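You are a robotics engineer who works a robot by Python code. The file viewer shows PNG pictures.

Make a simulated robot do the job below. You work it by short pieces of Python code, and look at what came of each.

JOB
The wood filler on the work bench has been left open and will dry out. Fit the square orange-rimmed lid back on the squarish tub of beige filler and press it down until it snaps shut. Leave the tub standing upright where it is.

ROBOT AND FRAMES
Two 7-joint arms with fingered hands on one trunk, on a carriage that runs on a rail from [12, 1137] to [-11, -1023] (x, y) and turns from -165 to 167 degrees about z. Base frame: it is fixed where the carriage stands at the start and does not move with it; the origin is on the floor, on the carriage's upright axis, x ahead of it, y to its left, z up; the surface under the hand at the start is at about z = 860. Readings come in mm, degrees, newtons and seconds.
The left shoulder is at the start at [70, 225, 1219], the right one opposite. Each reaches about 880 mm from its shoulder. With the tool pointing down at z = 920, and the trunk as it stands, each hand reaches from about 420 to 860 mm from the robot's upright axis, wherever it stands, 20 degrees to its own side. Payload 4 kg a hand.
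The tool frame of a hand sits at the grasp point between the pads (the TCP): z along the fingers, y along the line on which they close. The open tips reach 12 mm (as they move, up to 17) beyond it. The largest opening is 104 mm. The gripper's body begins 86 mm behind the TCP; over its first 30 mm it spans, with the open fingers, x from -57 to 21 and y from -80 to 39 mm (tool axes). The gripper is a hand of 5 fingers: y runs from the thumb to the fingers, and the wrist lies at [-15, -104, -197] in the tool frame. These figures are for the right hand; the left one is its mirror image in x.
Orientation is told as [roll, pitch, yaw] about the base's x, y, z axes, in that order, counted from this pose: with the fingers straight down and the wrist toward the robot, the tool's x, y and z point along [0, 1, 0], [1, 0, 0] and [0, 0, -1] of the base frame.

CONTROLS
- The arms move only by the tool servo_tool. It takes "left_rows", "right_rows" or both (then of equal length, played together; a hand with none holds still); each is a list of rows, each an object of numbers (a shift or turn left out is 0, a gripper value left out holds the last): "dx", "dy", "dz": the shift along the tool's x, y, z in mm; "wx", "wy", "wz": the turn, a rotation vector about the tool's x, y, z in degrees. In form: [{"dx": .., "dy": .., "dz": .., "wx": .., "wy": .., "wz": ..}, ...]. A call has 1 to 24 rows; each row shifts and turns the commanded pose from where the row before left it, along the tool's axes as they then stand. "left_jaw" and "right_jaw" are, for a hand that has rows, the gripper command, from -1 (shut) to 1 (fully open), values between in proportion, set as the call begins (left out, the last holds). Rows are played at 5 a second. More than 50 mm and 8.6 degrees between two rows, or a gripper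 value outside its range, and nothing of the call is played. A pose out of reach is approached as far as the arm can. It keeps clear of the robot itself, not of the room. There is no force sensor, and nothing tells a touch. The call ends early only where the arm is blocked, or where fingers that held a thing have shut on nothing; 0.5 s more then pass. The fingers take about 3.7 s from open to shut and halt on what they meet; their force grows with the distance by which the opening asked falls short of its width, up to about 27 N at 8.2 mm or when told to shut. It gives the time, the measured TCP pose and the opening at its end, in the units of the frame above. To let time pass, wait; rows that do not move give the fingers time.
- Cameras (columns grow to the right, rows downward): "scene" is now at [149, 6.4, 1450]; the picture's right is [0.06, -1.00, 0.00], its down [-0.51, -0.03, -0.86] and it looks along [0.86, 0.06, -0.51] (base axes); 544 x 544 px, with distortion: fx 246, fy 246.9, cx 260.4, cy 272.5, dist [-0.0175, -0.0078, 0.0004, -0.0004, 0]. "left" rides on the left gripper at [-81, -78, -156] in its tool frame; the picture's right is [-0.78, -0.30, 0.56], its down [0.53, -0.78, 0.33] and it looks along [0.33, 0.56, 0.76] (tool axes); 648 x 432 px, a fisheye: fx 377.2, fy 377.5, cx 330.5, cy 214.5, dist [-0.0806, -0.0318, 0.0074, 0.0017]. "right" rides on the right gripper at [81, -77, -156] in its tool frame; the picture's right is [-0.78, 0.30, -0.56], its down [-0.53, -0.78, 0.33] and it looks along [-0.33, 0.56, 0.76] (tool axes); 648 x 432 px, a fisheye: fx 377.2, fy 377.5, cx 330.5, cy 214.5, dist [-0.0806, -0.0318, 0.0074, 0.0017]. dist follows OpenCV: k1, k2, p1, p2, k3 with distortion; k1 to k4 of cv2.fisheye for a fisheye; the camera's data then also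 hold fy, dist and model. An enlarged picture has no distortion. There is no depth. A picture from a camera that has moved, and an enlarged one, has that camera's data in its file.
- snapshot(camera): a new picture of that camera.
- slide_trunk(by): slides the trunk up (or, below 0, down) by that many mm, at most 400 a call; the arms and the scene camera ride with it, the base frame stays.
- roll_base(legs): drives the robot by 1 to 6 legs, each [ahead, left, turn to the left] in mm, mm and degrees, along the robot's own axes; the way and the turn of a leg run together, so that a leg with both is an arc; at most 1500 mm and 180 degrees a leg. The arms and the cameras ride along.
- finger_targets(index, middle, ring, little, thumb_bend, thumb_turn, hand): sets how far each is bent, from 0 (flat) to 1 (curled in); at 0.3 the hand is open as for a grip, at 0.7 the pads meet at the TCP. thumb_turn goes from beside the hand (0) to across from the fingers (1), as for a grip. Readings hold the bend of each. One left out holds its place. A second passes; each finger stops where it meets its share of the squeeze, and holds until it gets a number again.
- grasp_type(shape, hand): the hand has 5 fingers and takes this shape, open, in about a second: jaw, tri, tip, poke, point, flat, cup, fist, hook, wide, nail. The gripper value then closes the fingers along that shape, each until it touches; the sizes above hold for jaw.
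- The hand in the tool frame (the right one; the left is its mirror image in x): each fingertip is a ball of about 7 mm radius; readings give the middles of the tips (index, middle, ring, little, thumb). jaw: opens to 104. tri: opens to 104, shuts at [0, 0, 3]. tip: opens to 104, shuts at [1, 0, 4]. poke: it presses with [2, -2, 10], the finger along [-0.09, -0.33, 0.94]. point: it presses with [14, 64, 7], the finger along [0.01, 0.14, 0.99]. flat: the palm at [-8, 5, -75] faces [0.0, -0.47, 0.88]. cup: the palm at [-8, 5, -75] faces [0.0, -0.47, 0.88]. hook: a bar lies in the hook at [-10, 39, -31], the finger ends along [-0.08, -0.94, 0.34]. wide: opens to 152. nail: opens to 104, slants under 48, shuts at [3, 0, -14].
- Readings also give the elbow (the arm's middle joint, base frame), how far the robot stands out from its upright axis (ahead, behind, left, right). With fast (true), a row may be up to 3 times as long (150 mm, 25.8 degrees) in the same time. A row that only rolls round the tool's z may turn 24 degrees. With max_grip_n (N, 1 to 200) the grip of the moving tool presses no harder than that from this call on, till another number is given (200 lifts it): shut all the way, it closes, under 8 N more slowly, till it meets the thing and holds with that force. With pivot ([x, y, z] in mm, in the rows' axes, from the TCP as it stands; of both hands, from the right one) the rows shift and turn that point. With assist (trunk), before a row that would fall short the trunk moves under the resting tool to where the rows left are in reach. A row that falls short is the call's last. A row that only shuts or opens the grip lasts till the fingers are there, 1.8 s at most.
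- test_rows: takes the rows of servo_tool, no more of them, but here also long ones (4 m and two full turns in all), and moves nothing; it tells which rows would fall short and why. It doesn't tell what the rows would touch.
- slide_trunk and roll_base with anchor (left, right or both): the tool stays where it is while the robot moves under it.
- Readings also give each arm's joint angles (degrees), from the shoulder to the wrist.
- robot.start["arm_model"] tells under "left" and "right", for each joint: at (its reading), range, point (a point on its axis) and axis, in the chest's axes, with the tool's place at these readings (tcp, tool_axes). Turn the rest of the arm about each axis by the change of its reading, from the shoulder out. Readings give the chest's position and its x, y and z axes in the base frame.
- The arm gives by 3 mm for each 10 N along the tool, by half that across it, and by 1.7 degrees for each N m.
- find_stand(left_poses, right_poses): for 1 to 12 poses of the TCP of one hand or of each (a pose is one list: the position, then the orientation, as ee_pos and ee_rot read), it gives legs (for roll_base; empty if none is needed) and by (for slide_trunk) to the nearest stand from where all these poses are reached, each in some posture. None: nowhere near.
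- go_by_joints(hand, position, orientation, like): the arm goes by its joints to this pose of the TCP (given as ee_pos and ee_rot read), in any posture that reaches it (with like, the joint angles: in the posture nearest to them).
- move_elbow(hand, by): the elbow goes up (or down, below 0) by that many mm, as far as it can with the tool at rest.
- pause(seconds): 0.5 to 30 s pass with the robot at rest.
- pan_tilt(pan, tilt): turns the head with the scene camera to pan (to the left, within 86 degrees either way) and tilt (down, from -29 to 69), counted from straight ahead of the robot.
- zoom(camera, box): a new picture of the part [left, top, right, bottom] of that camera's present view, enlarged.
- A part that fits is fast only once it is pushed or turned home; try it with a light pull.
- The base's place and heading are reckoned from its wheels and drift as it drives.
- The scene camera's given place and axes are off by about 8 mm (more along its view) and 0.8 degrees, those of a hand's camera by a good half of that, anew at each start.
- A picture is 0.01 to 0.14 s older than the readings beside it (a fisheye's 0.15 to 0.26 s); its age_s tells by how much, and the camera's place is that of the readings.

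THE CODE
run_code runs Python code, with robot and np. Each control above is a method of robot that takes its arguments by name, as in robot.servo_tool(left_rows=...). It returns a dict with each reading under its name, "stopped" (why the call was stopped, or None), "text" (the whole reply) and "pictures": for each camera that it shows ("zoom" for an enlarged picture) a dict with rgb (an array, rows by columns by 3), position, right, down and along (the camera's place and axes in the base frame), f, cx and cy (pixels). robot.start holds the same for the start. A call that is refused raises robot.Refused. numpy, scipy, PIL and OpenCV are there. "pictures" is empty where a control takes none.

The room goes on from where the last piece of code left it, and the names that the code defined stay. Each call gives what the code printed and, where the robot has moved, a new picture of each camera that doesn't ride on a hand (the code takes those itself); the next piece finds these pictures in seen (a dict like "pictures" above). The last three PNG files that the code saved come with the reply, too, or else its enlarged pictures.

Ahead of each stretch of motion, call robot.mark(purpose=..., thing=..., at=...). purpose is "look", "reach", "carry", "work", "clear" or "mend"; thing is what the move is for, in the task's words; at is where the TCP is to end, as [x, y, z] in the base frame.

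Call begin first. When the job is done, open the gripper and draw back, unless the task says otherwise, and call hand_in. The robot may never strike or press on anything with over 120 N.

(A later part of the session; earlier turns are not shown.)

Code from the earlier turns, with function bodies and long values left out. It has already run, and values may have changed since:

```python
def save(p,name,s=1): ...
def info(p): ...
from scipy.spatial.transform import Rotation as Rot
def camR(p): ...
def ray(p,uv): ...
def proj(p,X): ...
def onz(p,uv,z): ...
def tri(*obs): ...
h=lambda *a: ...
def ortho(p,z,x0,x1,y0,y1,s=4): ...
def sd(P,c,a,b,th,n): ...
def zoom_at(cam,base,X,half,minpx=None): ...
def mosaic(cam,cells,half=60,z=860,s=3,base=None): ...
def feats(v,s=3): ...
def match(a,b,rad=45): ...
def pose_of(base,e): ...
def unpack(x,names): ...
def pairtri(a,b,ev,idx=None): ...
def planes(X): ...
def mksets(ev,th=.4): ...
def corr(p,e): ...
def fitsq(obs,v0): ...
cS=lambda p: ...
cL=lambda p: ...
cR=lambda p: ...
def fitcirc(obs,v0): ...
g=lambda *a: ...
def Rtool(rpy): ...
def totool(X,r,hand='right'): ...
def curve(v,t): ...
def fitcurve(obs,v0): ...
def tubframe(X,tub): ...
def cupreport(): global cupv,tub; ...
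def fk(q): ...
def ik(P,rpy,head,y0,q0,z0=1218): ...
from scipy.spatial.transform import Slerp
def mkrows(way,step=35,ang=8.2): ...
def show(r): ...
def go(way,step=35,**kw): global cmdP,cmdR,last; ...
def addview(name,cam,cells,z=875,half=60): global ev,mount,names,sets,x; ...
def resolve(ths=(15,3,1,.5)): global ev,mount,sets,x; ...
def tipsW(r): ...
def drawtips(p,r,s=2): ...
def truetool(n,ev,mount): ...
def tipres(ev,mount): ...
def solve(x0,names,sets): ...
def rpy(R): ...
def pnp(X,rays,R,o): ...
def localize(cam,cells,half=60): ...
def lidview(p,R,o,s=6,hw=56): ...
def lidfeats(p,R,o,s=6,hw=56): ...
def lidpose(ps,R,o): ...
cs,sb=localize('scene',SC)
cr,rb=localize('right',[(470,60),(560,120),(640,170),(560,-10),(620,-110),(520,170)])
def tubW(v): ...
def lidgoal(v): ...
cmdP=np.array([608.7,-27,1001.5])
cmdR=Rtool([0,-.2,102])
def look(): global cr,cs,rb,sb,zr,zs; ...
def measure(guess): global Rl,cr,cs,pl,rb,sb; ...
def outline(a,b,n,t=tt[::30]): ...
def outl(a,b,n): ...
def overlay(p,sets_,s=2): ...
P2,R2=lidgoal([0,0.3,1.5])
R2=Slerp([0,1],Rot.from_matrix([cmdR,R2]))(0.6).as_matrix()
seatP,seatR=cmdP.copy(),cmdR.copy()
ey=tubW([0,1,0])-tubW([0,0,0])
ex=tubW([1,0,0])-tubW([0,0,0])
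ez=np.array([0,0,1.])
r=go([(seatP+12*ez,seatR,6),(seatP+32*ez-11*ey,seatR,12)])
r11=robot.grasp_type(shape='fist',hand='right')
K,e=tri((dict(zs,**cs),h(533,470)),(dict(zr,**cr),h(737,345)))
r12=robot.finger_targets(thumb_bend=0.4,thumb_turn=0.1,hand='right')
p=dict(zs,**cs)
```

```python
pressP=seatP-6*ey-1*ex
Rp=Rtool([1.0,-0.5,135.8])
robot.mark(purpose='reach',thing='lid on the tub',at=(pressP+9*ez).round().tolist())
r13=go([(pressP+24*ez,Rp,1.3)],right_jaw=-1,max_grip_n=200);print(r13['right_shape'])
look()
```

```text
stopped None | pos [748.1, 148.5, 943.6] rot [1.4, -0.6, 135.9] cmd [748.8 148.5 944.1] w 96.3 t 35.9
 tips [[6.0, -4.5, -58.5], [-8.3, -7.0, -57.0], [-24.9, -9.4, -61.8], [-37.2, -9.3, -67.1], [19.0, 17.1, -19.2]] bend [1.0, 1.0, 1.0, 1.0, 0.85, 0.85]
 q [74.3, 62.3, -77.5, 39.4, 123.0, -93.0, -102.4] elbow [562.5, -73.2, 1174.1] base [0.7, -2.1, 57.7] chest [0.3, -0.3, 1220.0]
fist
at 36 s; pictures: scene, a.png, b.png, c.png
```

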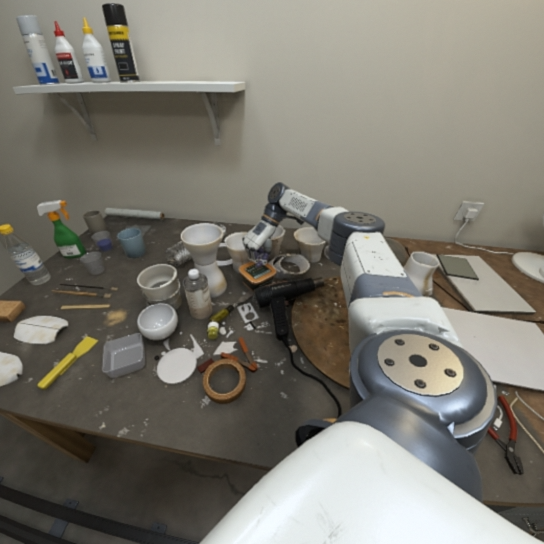

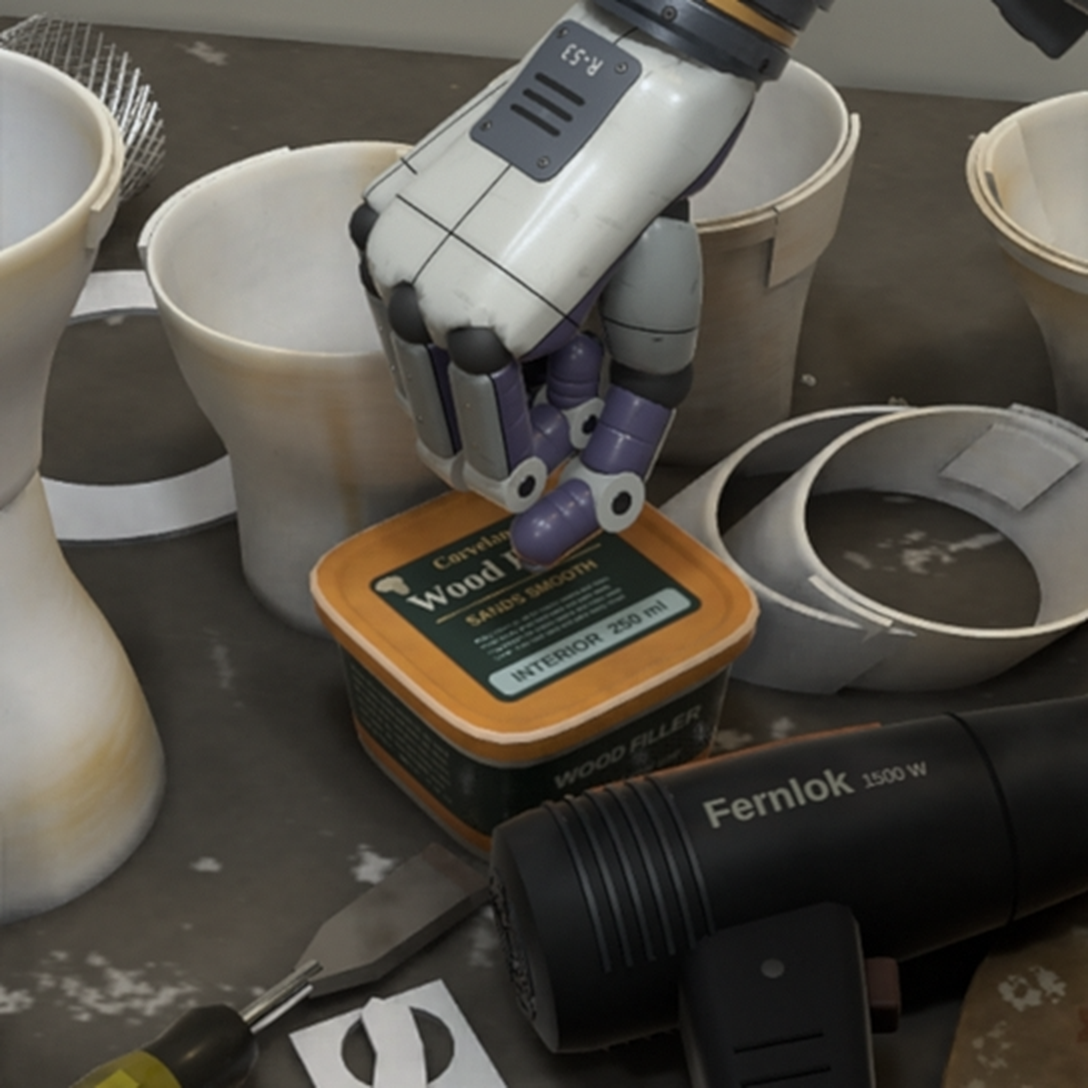

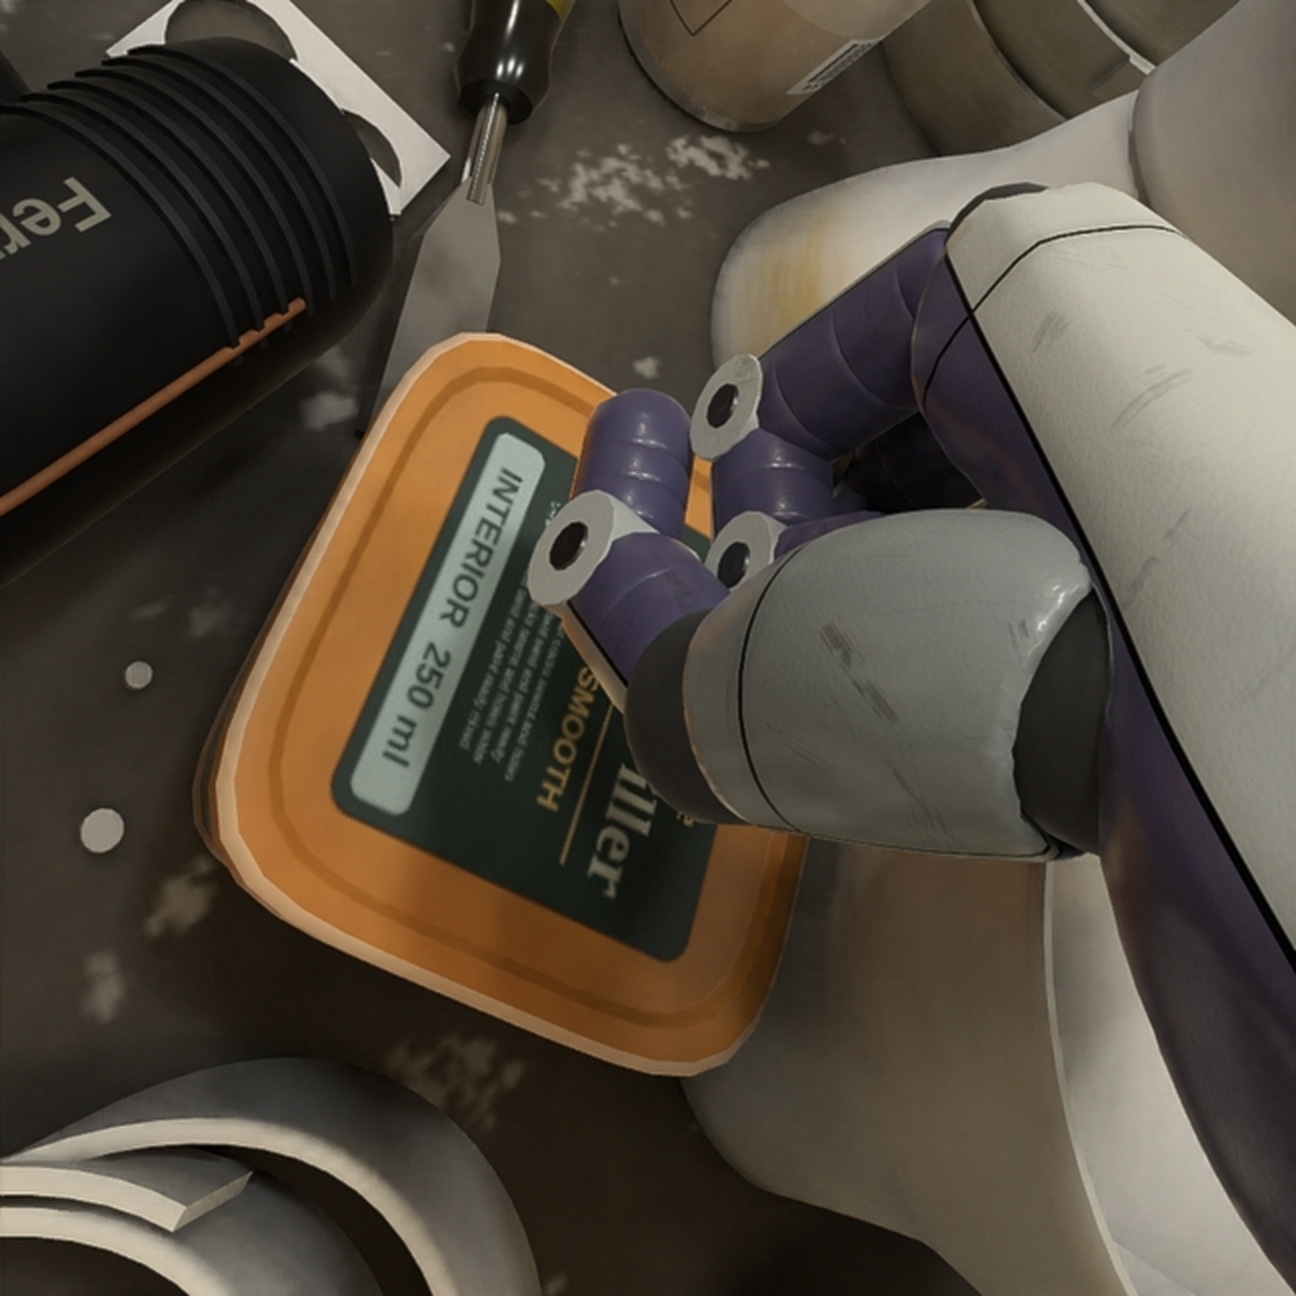

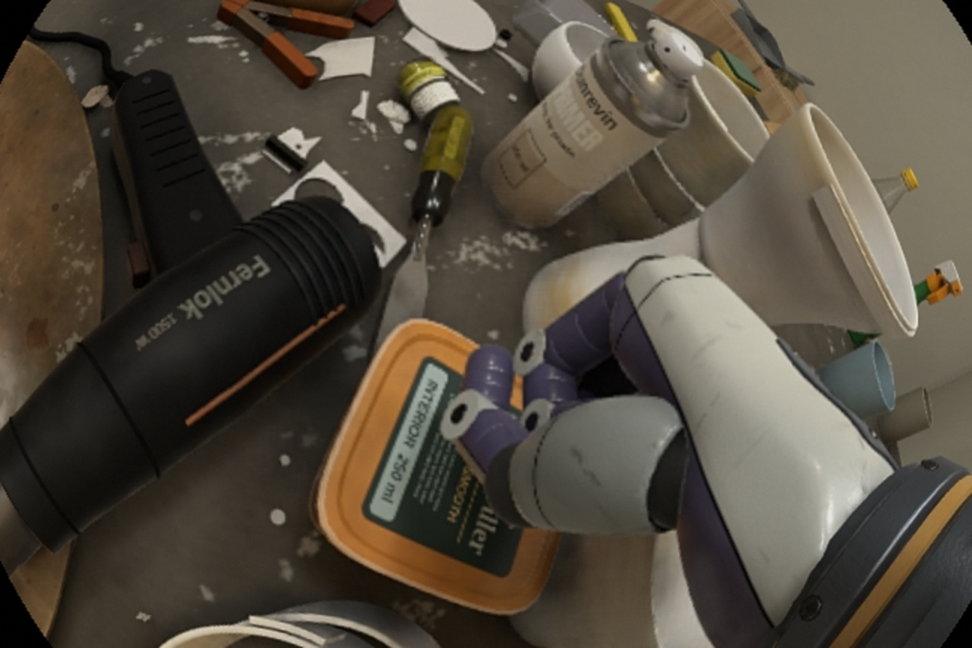

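```python
r14=robot.grasp_type(shape='poke',hand='right');show(r14)
look();print(tubframe(tipsW(r14),tub).round(1))
```

```text
stopped None | pos [748.3, 148.3, 943.6] rot [1.4, -0.6, 135.9] cmd [748.8 148.5 944.1] w 0.1 t 37.5
 tips [[1.9, -0.8, 2.7], [-8.8, -3.1, -44.7], [-24.2, -6.8, -49.0], [-38.1, -9.0, -55.3], [13.6, 1.0, -36.4]] bend [0.71, 0.91, 0.91, 0.92, 1.0, 0.88]
 q [74.3, 62.3, -77.5, 39.4, 123.0, -93.0, -102.4] elbow [562.5, -73.2, 1174.1] base [0.7, -2.1, 57.7] chest [0.4, -0.4, 1220.0]
[[ -0.4  -6.   25.6]
 [ -3.1   5.8  72.7]
 [ -6.7  21.4  76.6]
 [ -8.8  35.4  82.5]
 [  0.9 -16.8  65. ]]
at 38 s; pictures: scene, a.png, b.png, c.png
```

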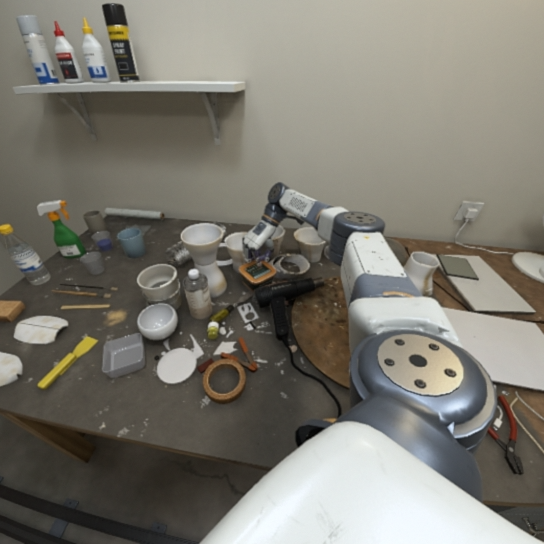

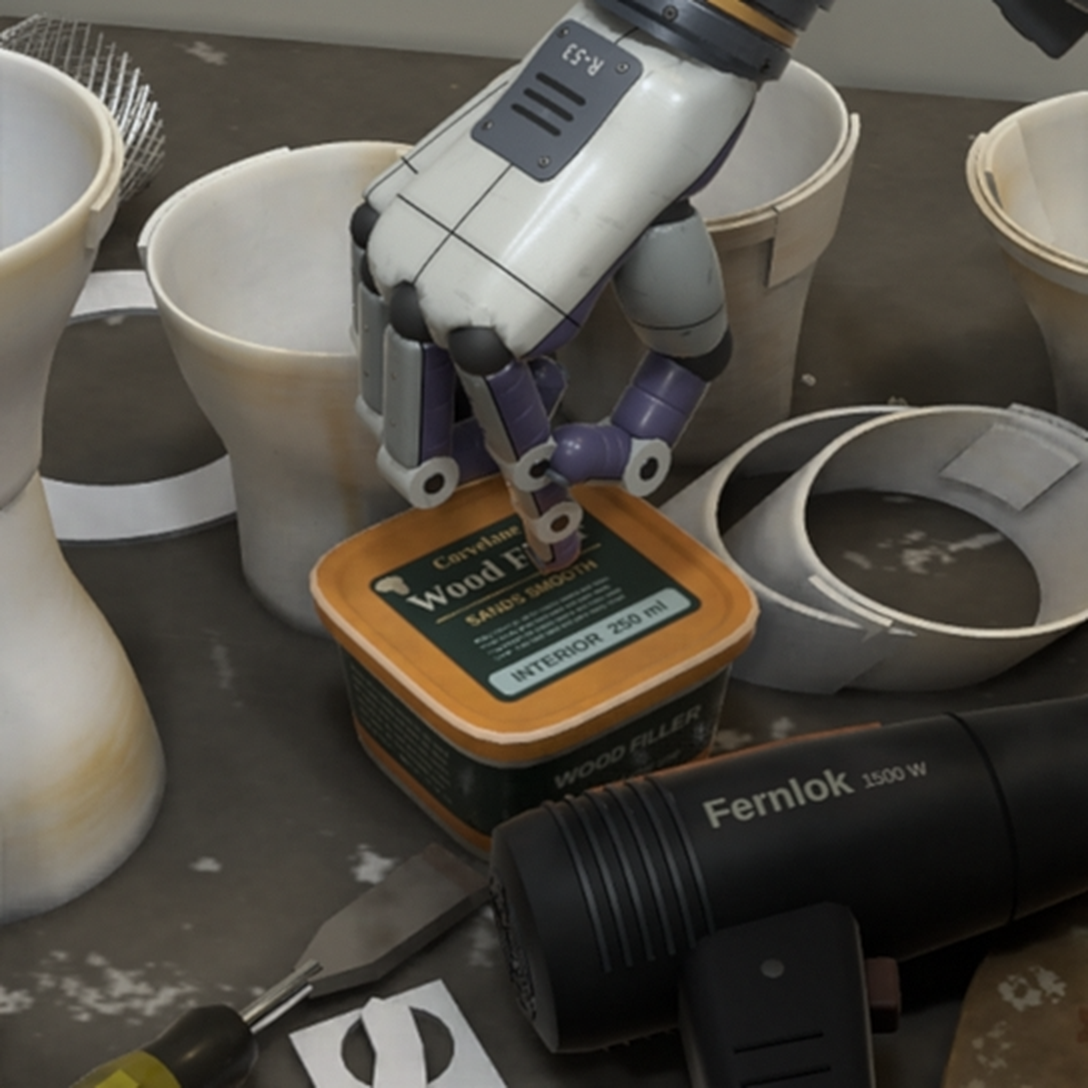

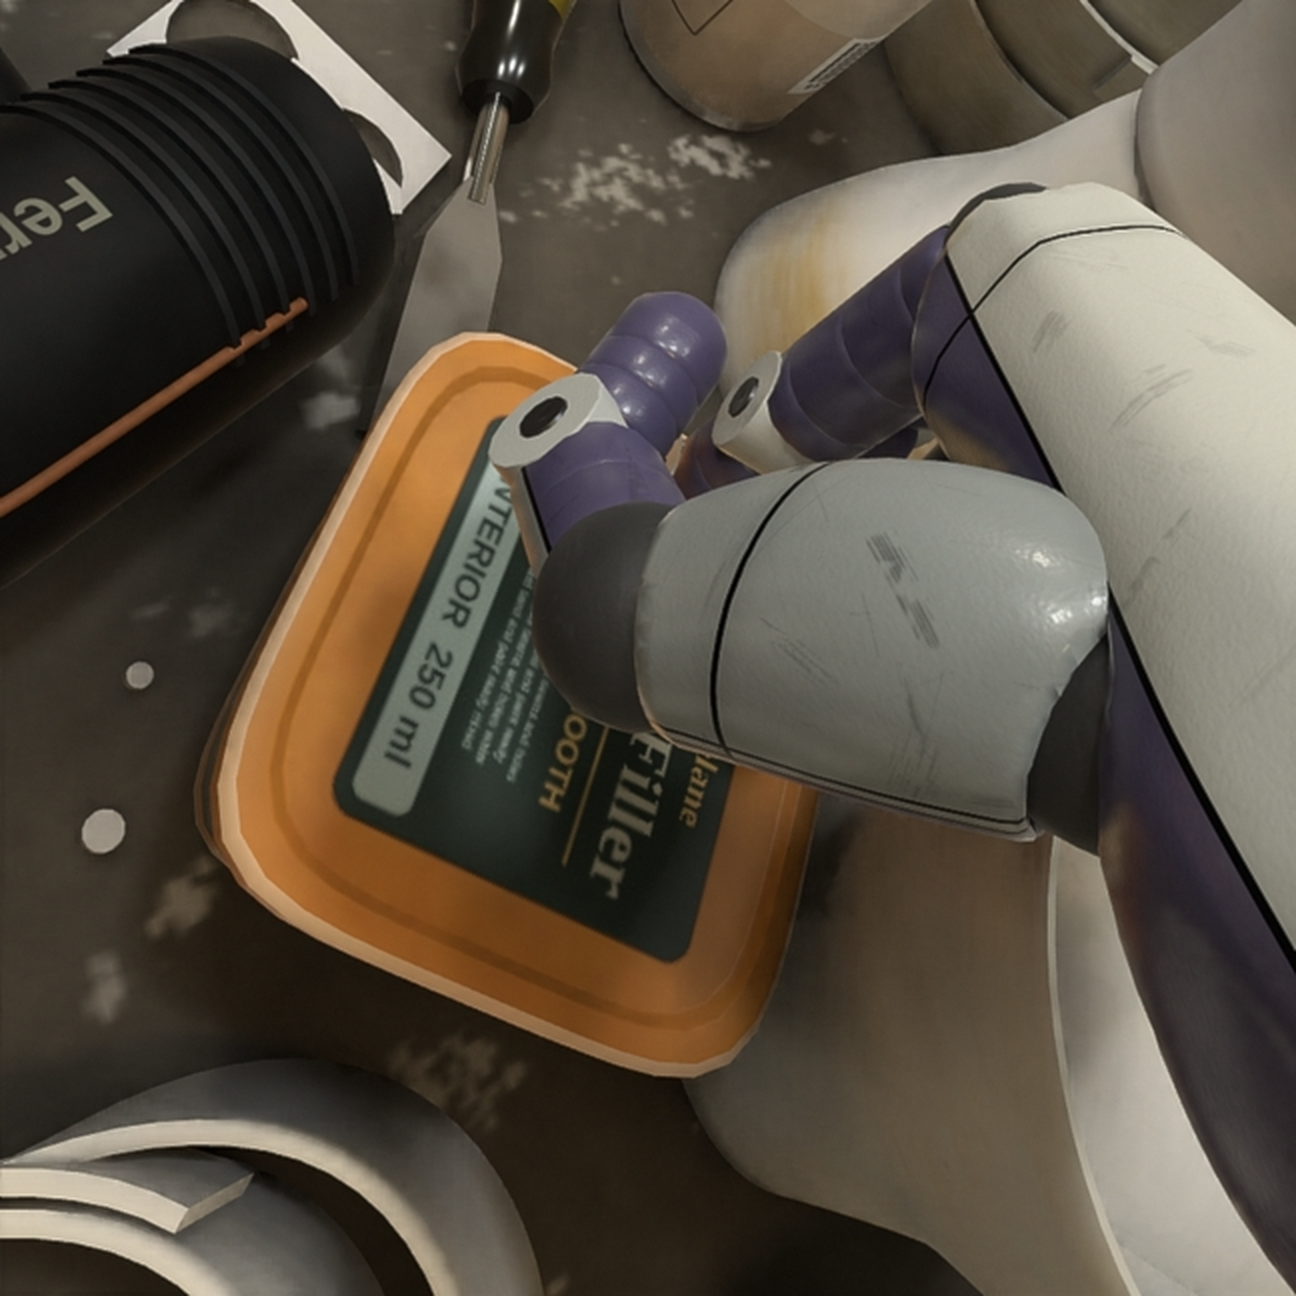

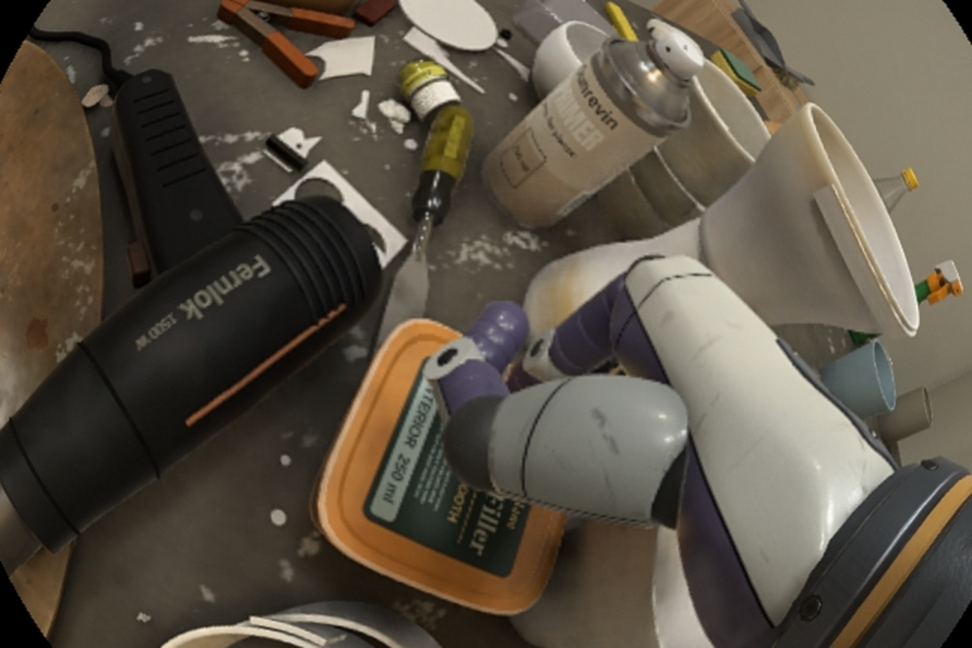

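```python
touchP=cmdP+3*ey-15.5*ez
robot.mark(purpose='work',thing='press the lid down until it snaps shut',at=(touchP-2*ez).round().tolist())
r15=go([(touchP+1*ez,Rp,5),(touchP-11*ez,Rp,1.5),(touchP-11*ez,Rp)])
measure([0,0,2])
```

```text
stopped None | pos [749.2, 153.5, 927.8] rot [0.7, -1.0, 136.0] cmd [750.9 150.6 917.6] w 0.1 t 40.4
 tips [[2.6, -2.2, 1.7], [-8.4, -3.7, -47.0], [-25.3, -8.3, -55.1], [-36.9, -9.7, -62.1], [6.2, -3.6, -40.3]] bend [0.72, 0.93, 0.95, 0.96, 1.0, 1.0]
 q [72.2, 60.5, -76.5, 36.5, 123.3, -92.1, -104.9] elbow [566.1, -64.1, 1166.9] base [0.7, -2.1, 57.7] chest [-5.2, -0.8, 1219.7]
  pnp 1119 / 1146 0.16
  pnp 676 / 696 0.14
  lid [69, 249] 314 0.09 [752.06 151.03 917.65] [ 0.02 -0.11 46.25]
lid top in tub frame [[-0.38  0.5   2.33]] tub yaw 45.32
at 40 s; pictures: scene, a.png, b.png, c.png
```

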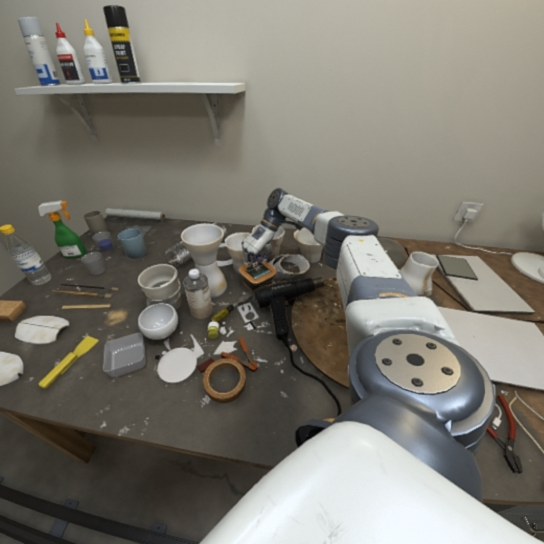

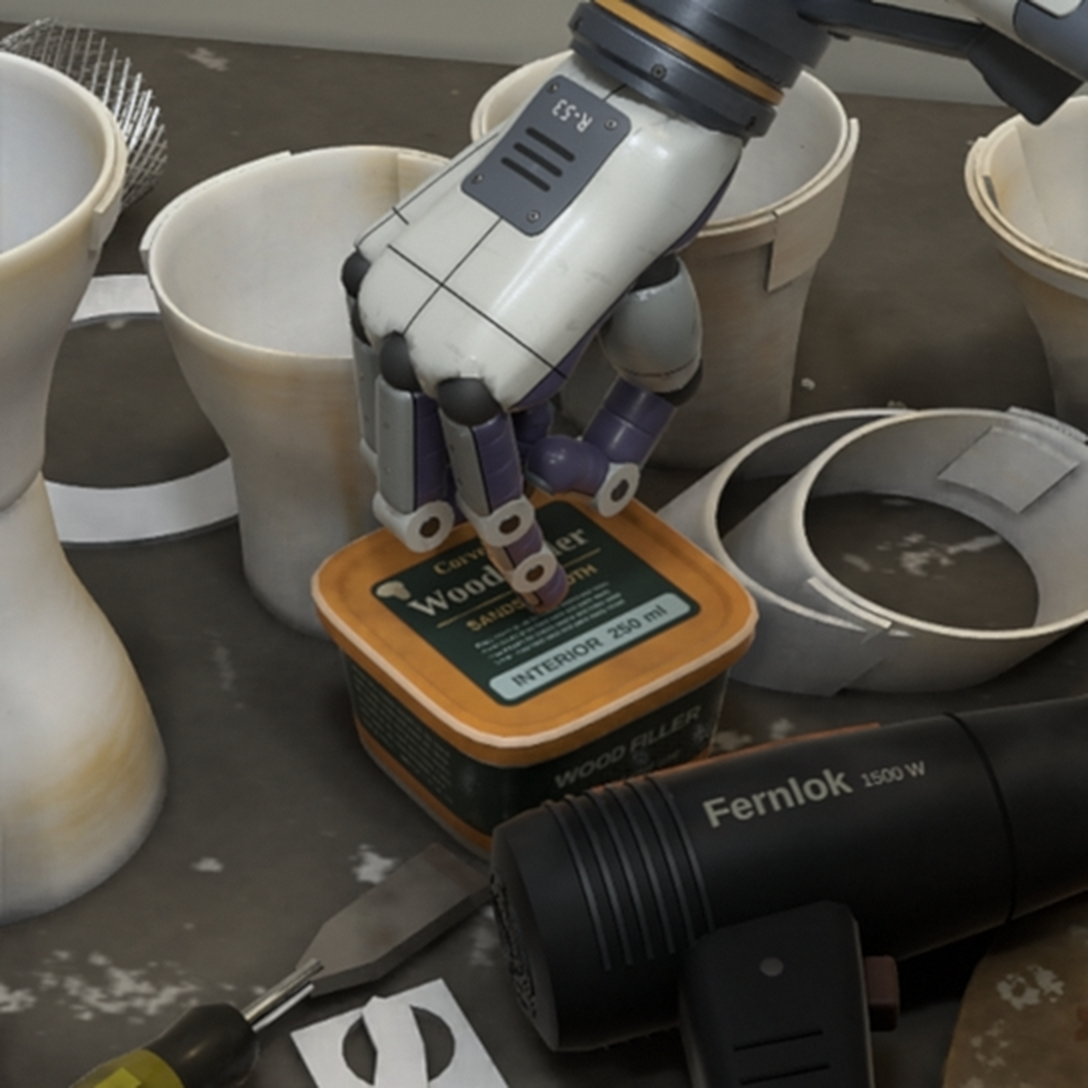

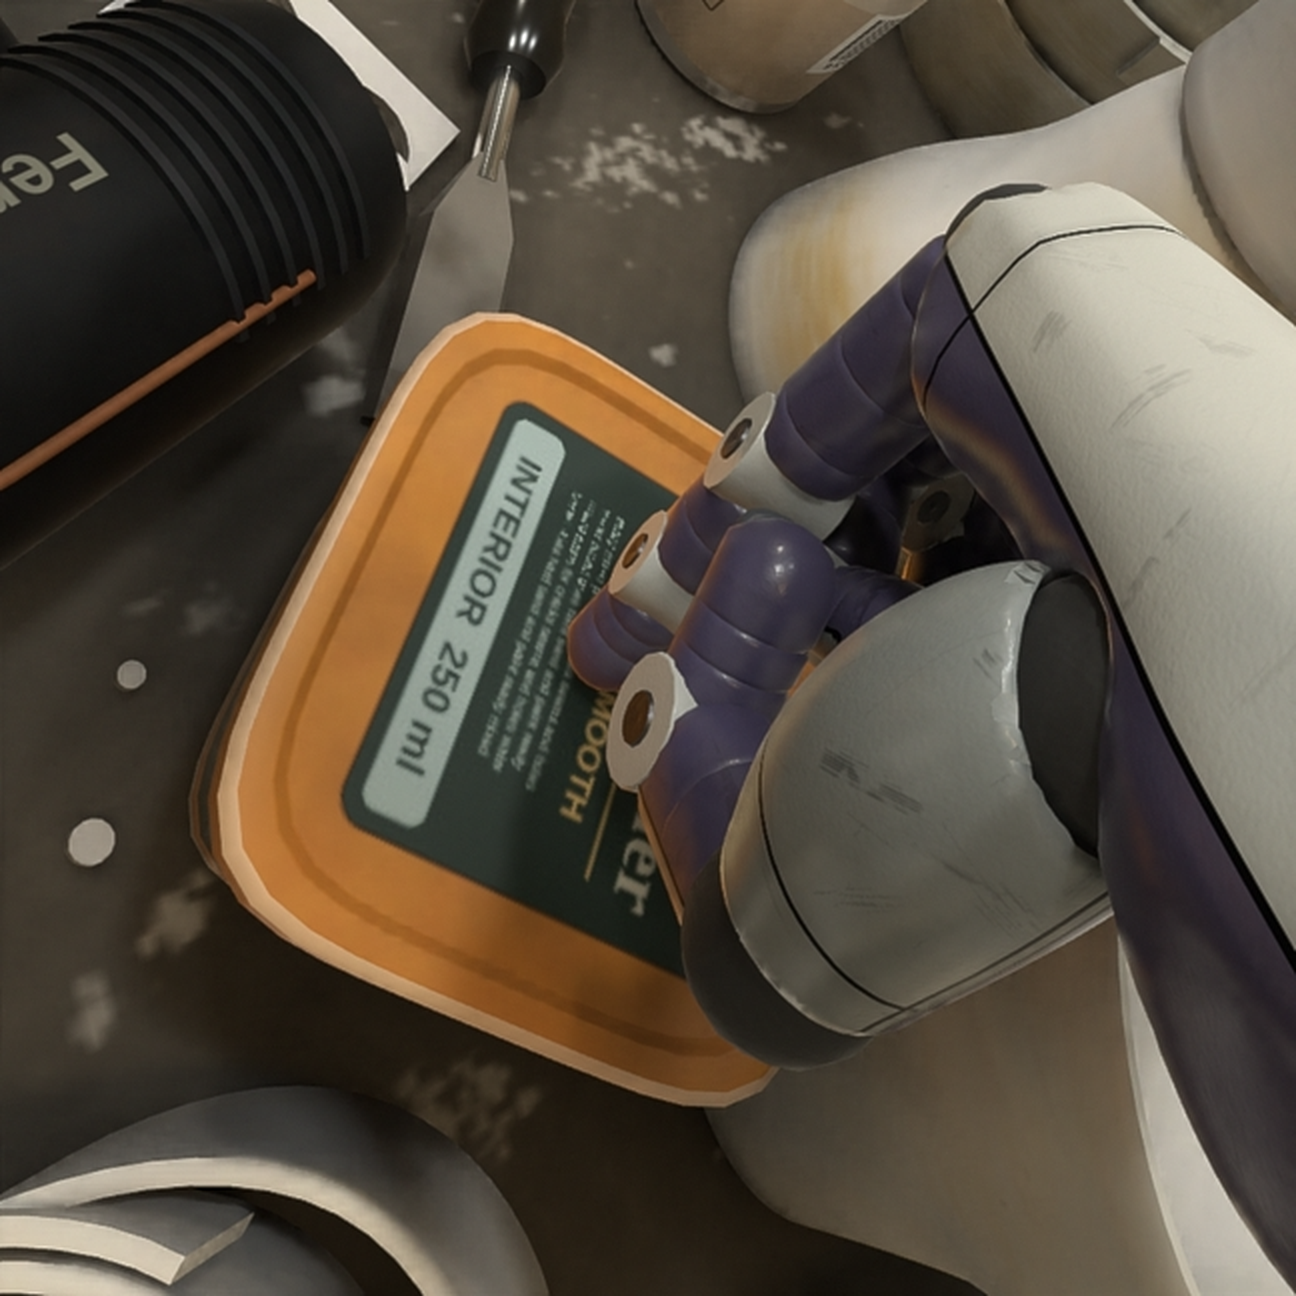

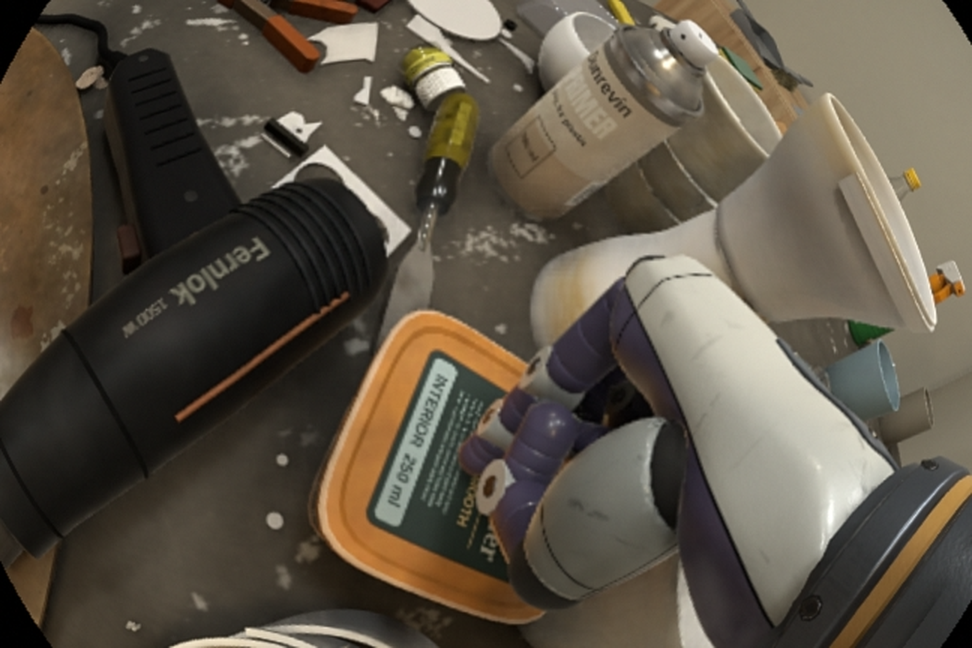

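```python
r16=go([(touchP-14*ez,Rp,1.5),(touchP-14*ez,Rp)])
measure([0,0,2])
```

```text
stopped None | pos [748.0, 152.4, 928.8] rot [0.3, -1.0, 135.9] cmd [750.9 150.6 914.6] w 0.1 t 41.2
 tips [[3.1, -3.0, 0.9], [-8.4, -3.7, -47.0], [-25.3, -8.3, -55.1], [-36.9, -9.7, -62.1], [6.3, -4.0, -41.1]] bend [0.72, 0.93, 0.95, 0.96, 1.0, 1.0]
 q [72.1, 60.7, -76.4, 36.5, 123.3, -92.0, -105.0] elbow [563.7, -67.8, 1170.0] base [0.7, -2.1, 57.7] chest [-5.2, -1.0, 1219.8]
  pnp 1143 / 1163 0.16
  pnp 655 / 669 0.14
  lid [67, 239] 303 0.11 [751.97 150.98 917.62] [ 0.01 -0.28 46.28]
lid top in tub frame [[-0.35  0.4   2.3 ]] tub yaw 45.32
at 41 s; pictures: scene, a.png, b.png, c.png
```

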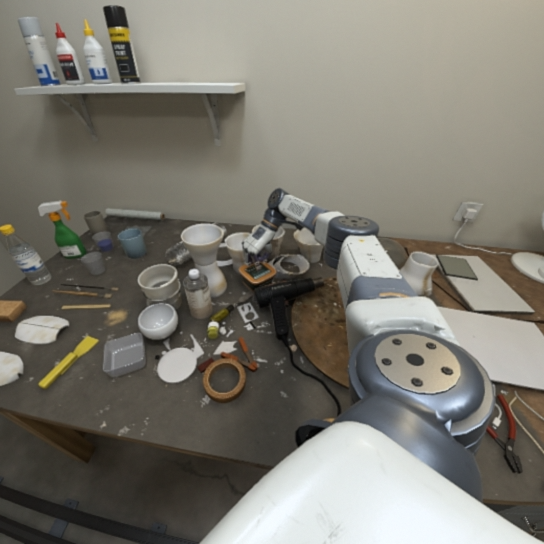

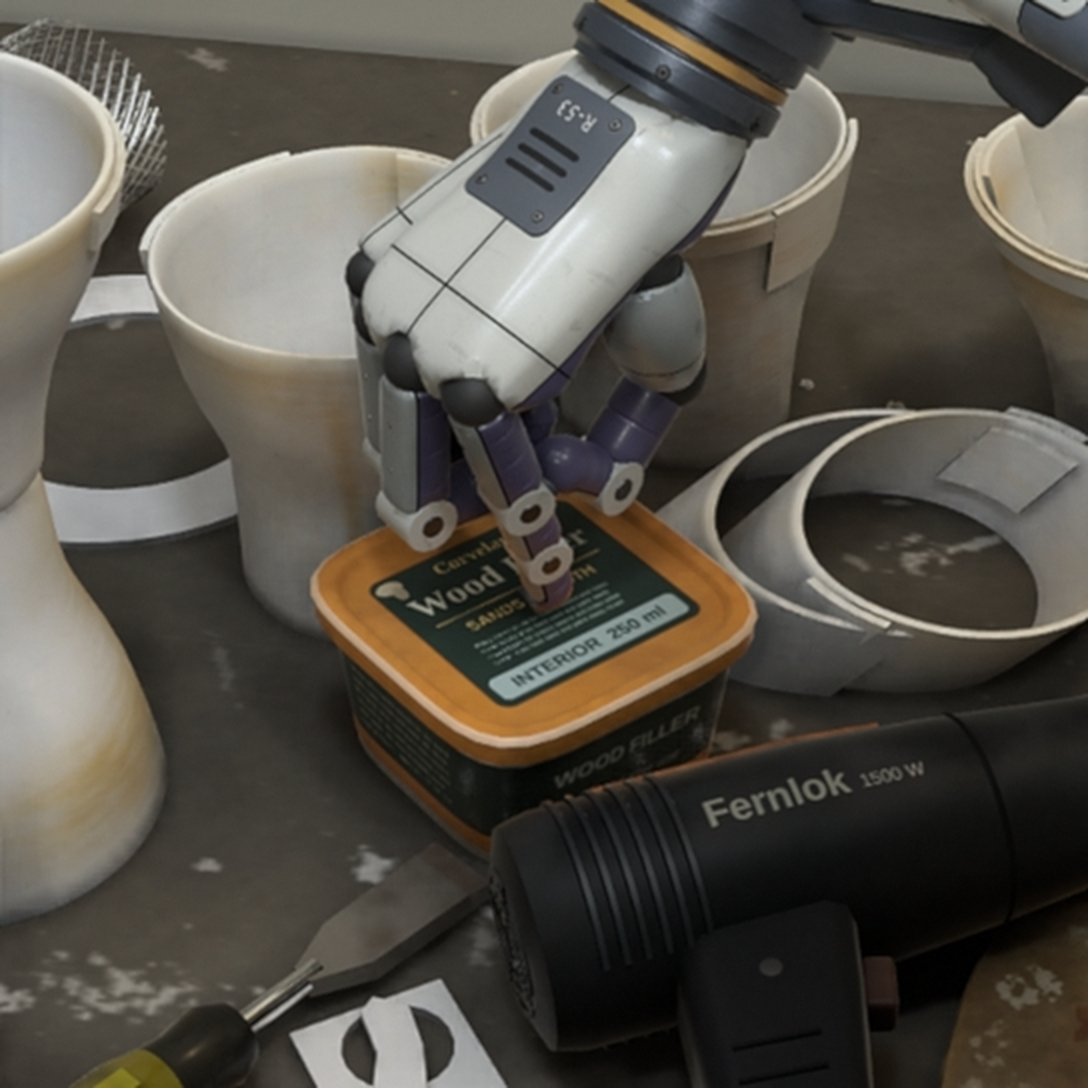

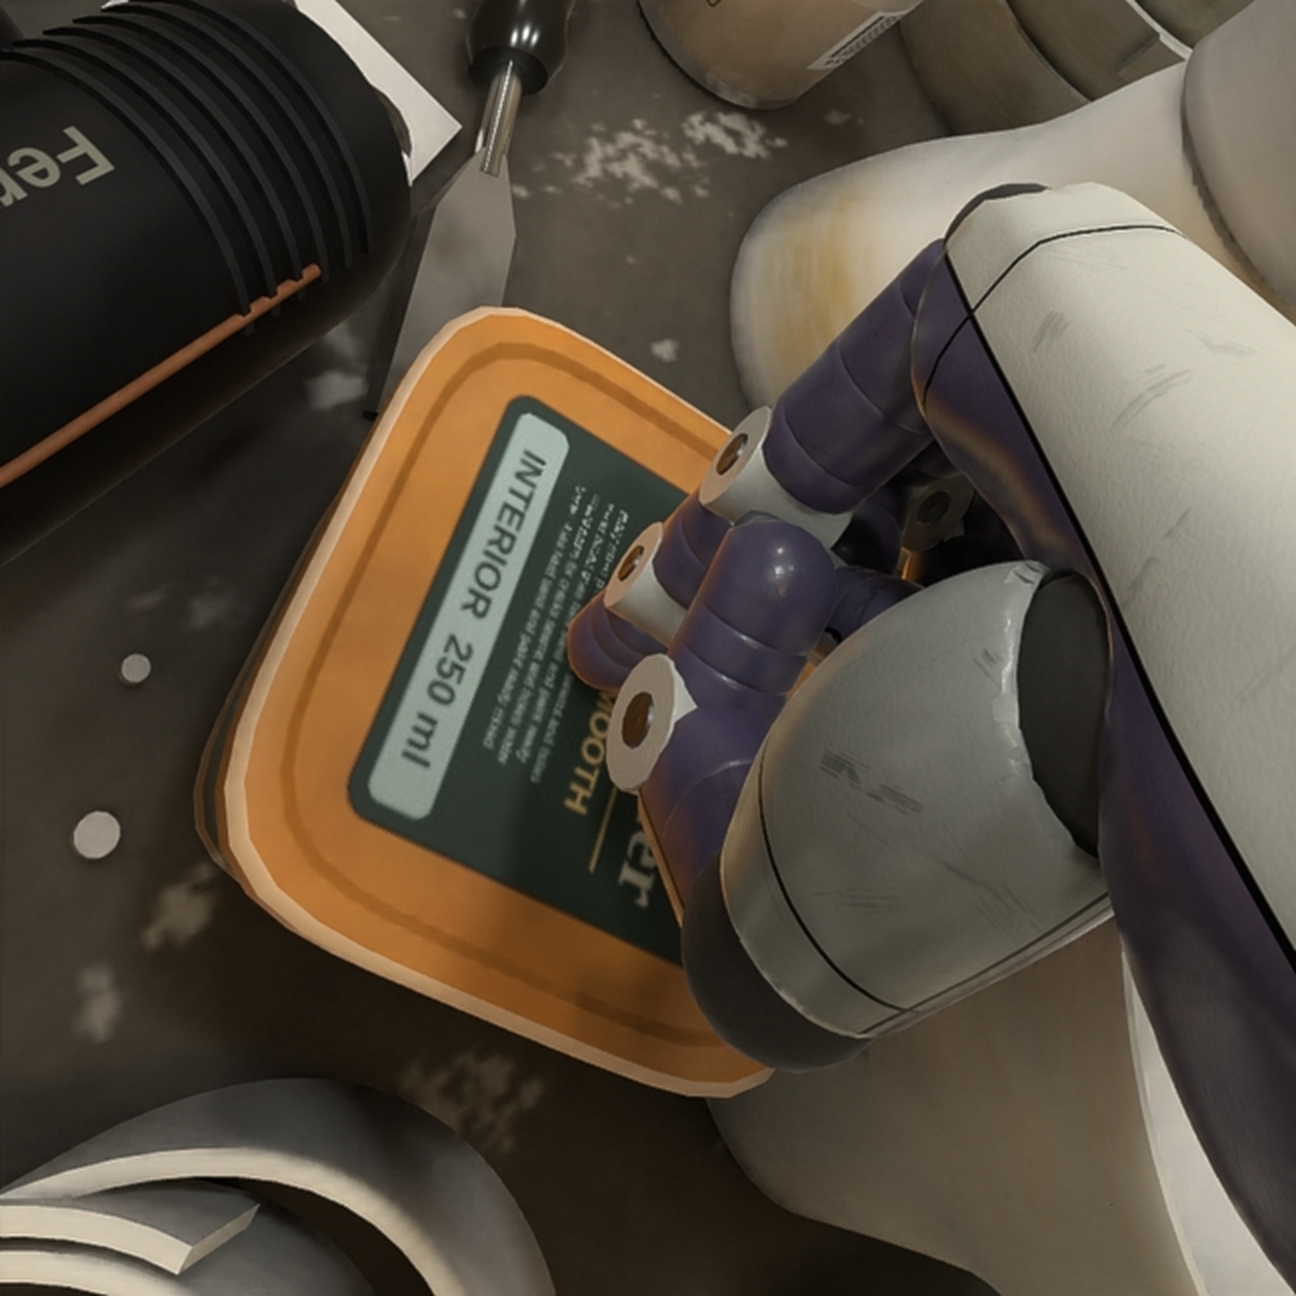

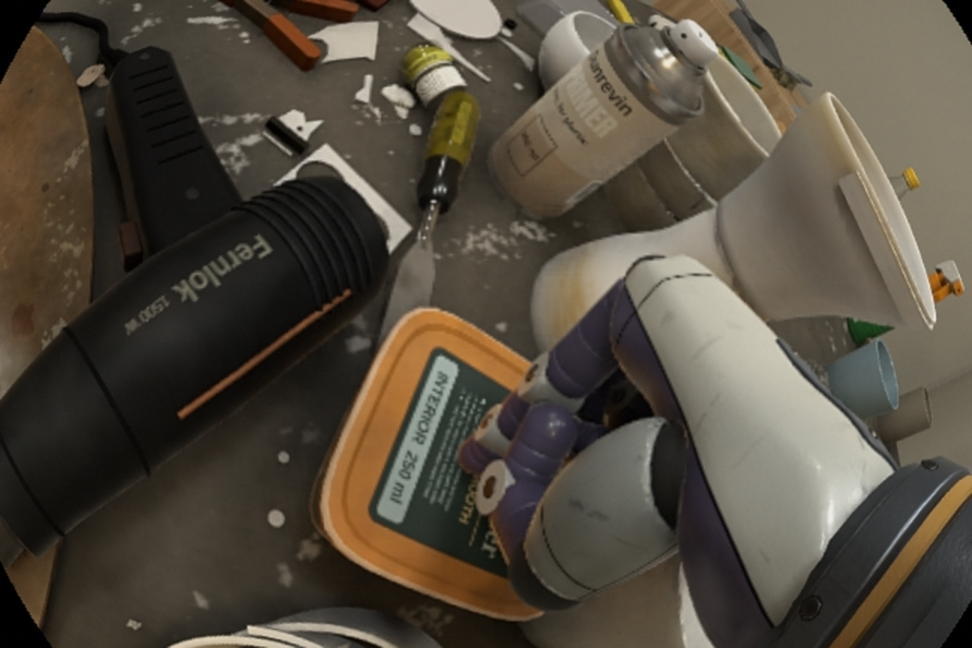

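```python
upP=touchP+20*ez
robot.mark(purpose='clear',thing='lid on the tub',at=upP.round().tolist())
r17=go([(touchP+2*ez,Rp,5.5),(upP,Rp,9)])
measure([0,0,2])
```

```text
stopped None | pos [749.5, 150.9, 949.8] rot [1.0, -0.6, 136.0] cmd [750.9 150.6 948.6] w 0.1 t 42.7
 tips [[2.5, 2.9, 4.4], [-8.4, -3.7, -47.0], [-25.3, -8.3, -55.1], [-36.9, -9.7, -62.1], [5.7, -3.3, -40.2]] bend [0.7, 0.93, 0.95, 0.96, 1.0, 1.0]
 q [74.2, 62.4, -75.5, 39.7, 121.6, -93.5, -101.9] elbow [567.3, -73.3, 1178.6] base [0.7, -2.1, 57.7] chest [-0.3, 0.2, 1219.9]
  pnp 1181 / 1210 0.16
  pnp 672 / 690 0.14
  lid [97, 375] 470 0.07 [752.   151.11 917.74] [ 0.03 -0.03 46.28]
lid top in tub frame [[-0.28  0.51  2.42]] tub yaw 45.32
at 43 s; pictures: scene, a.png, b.png, c.png
```

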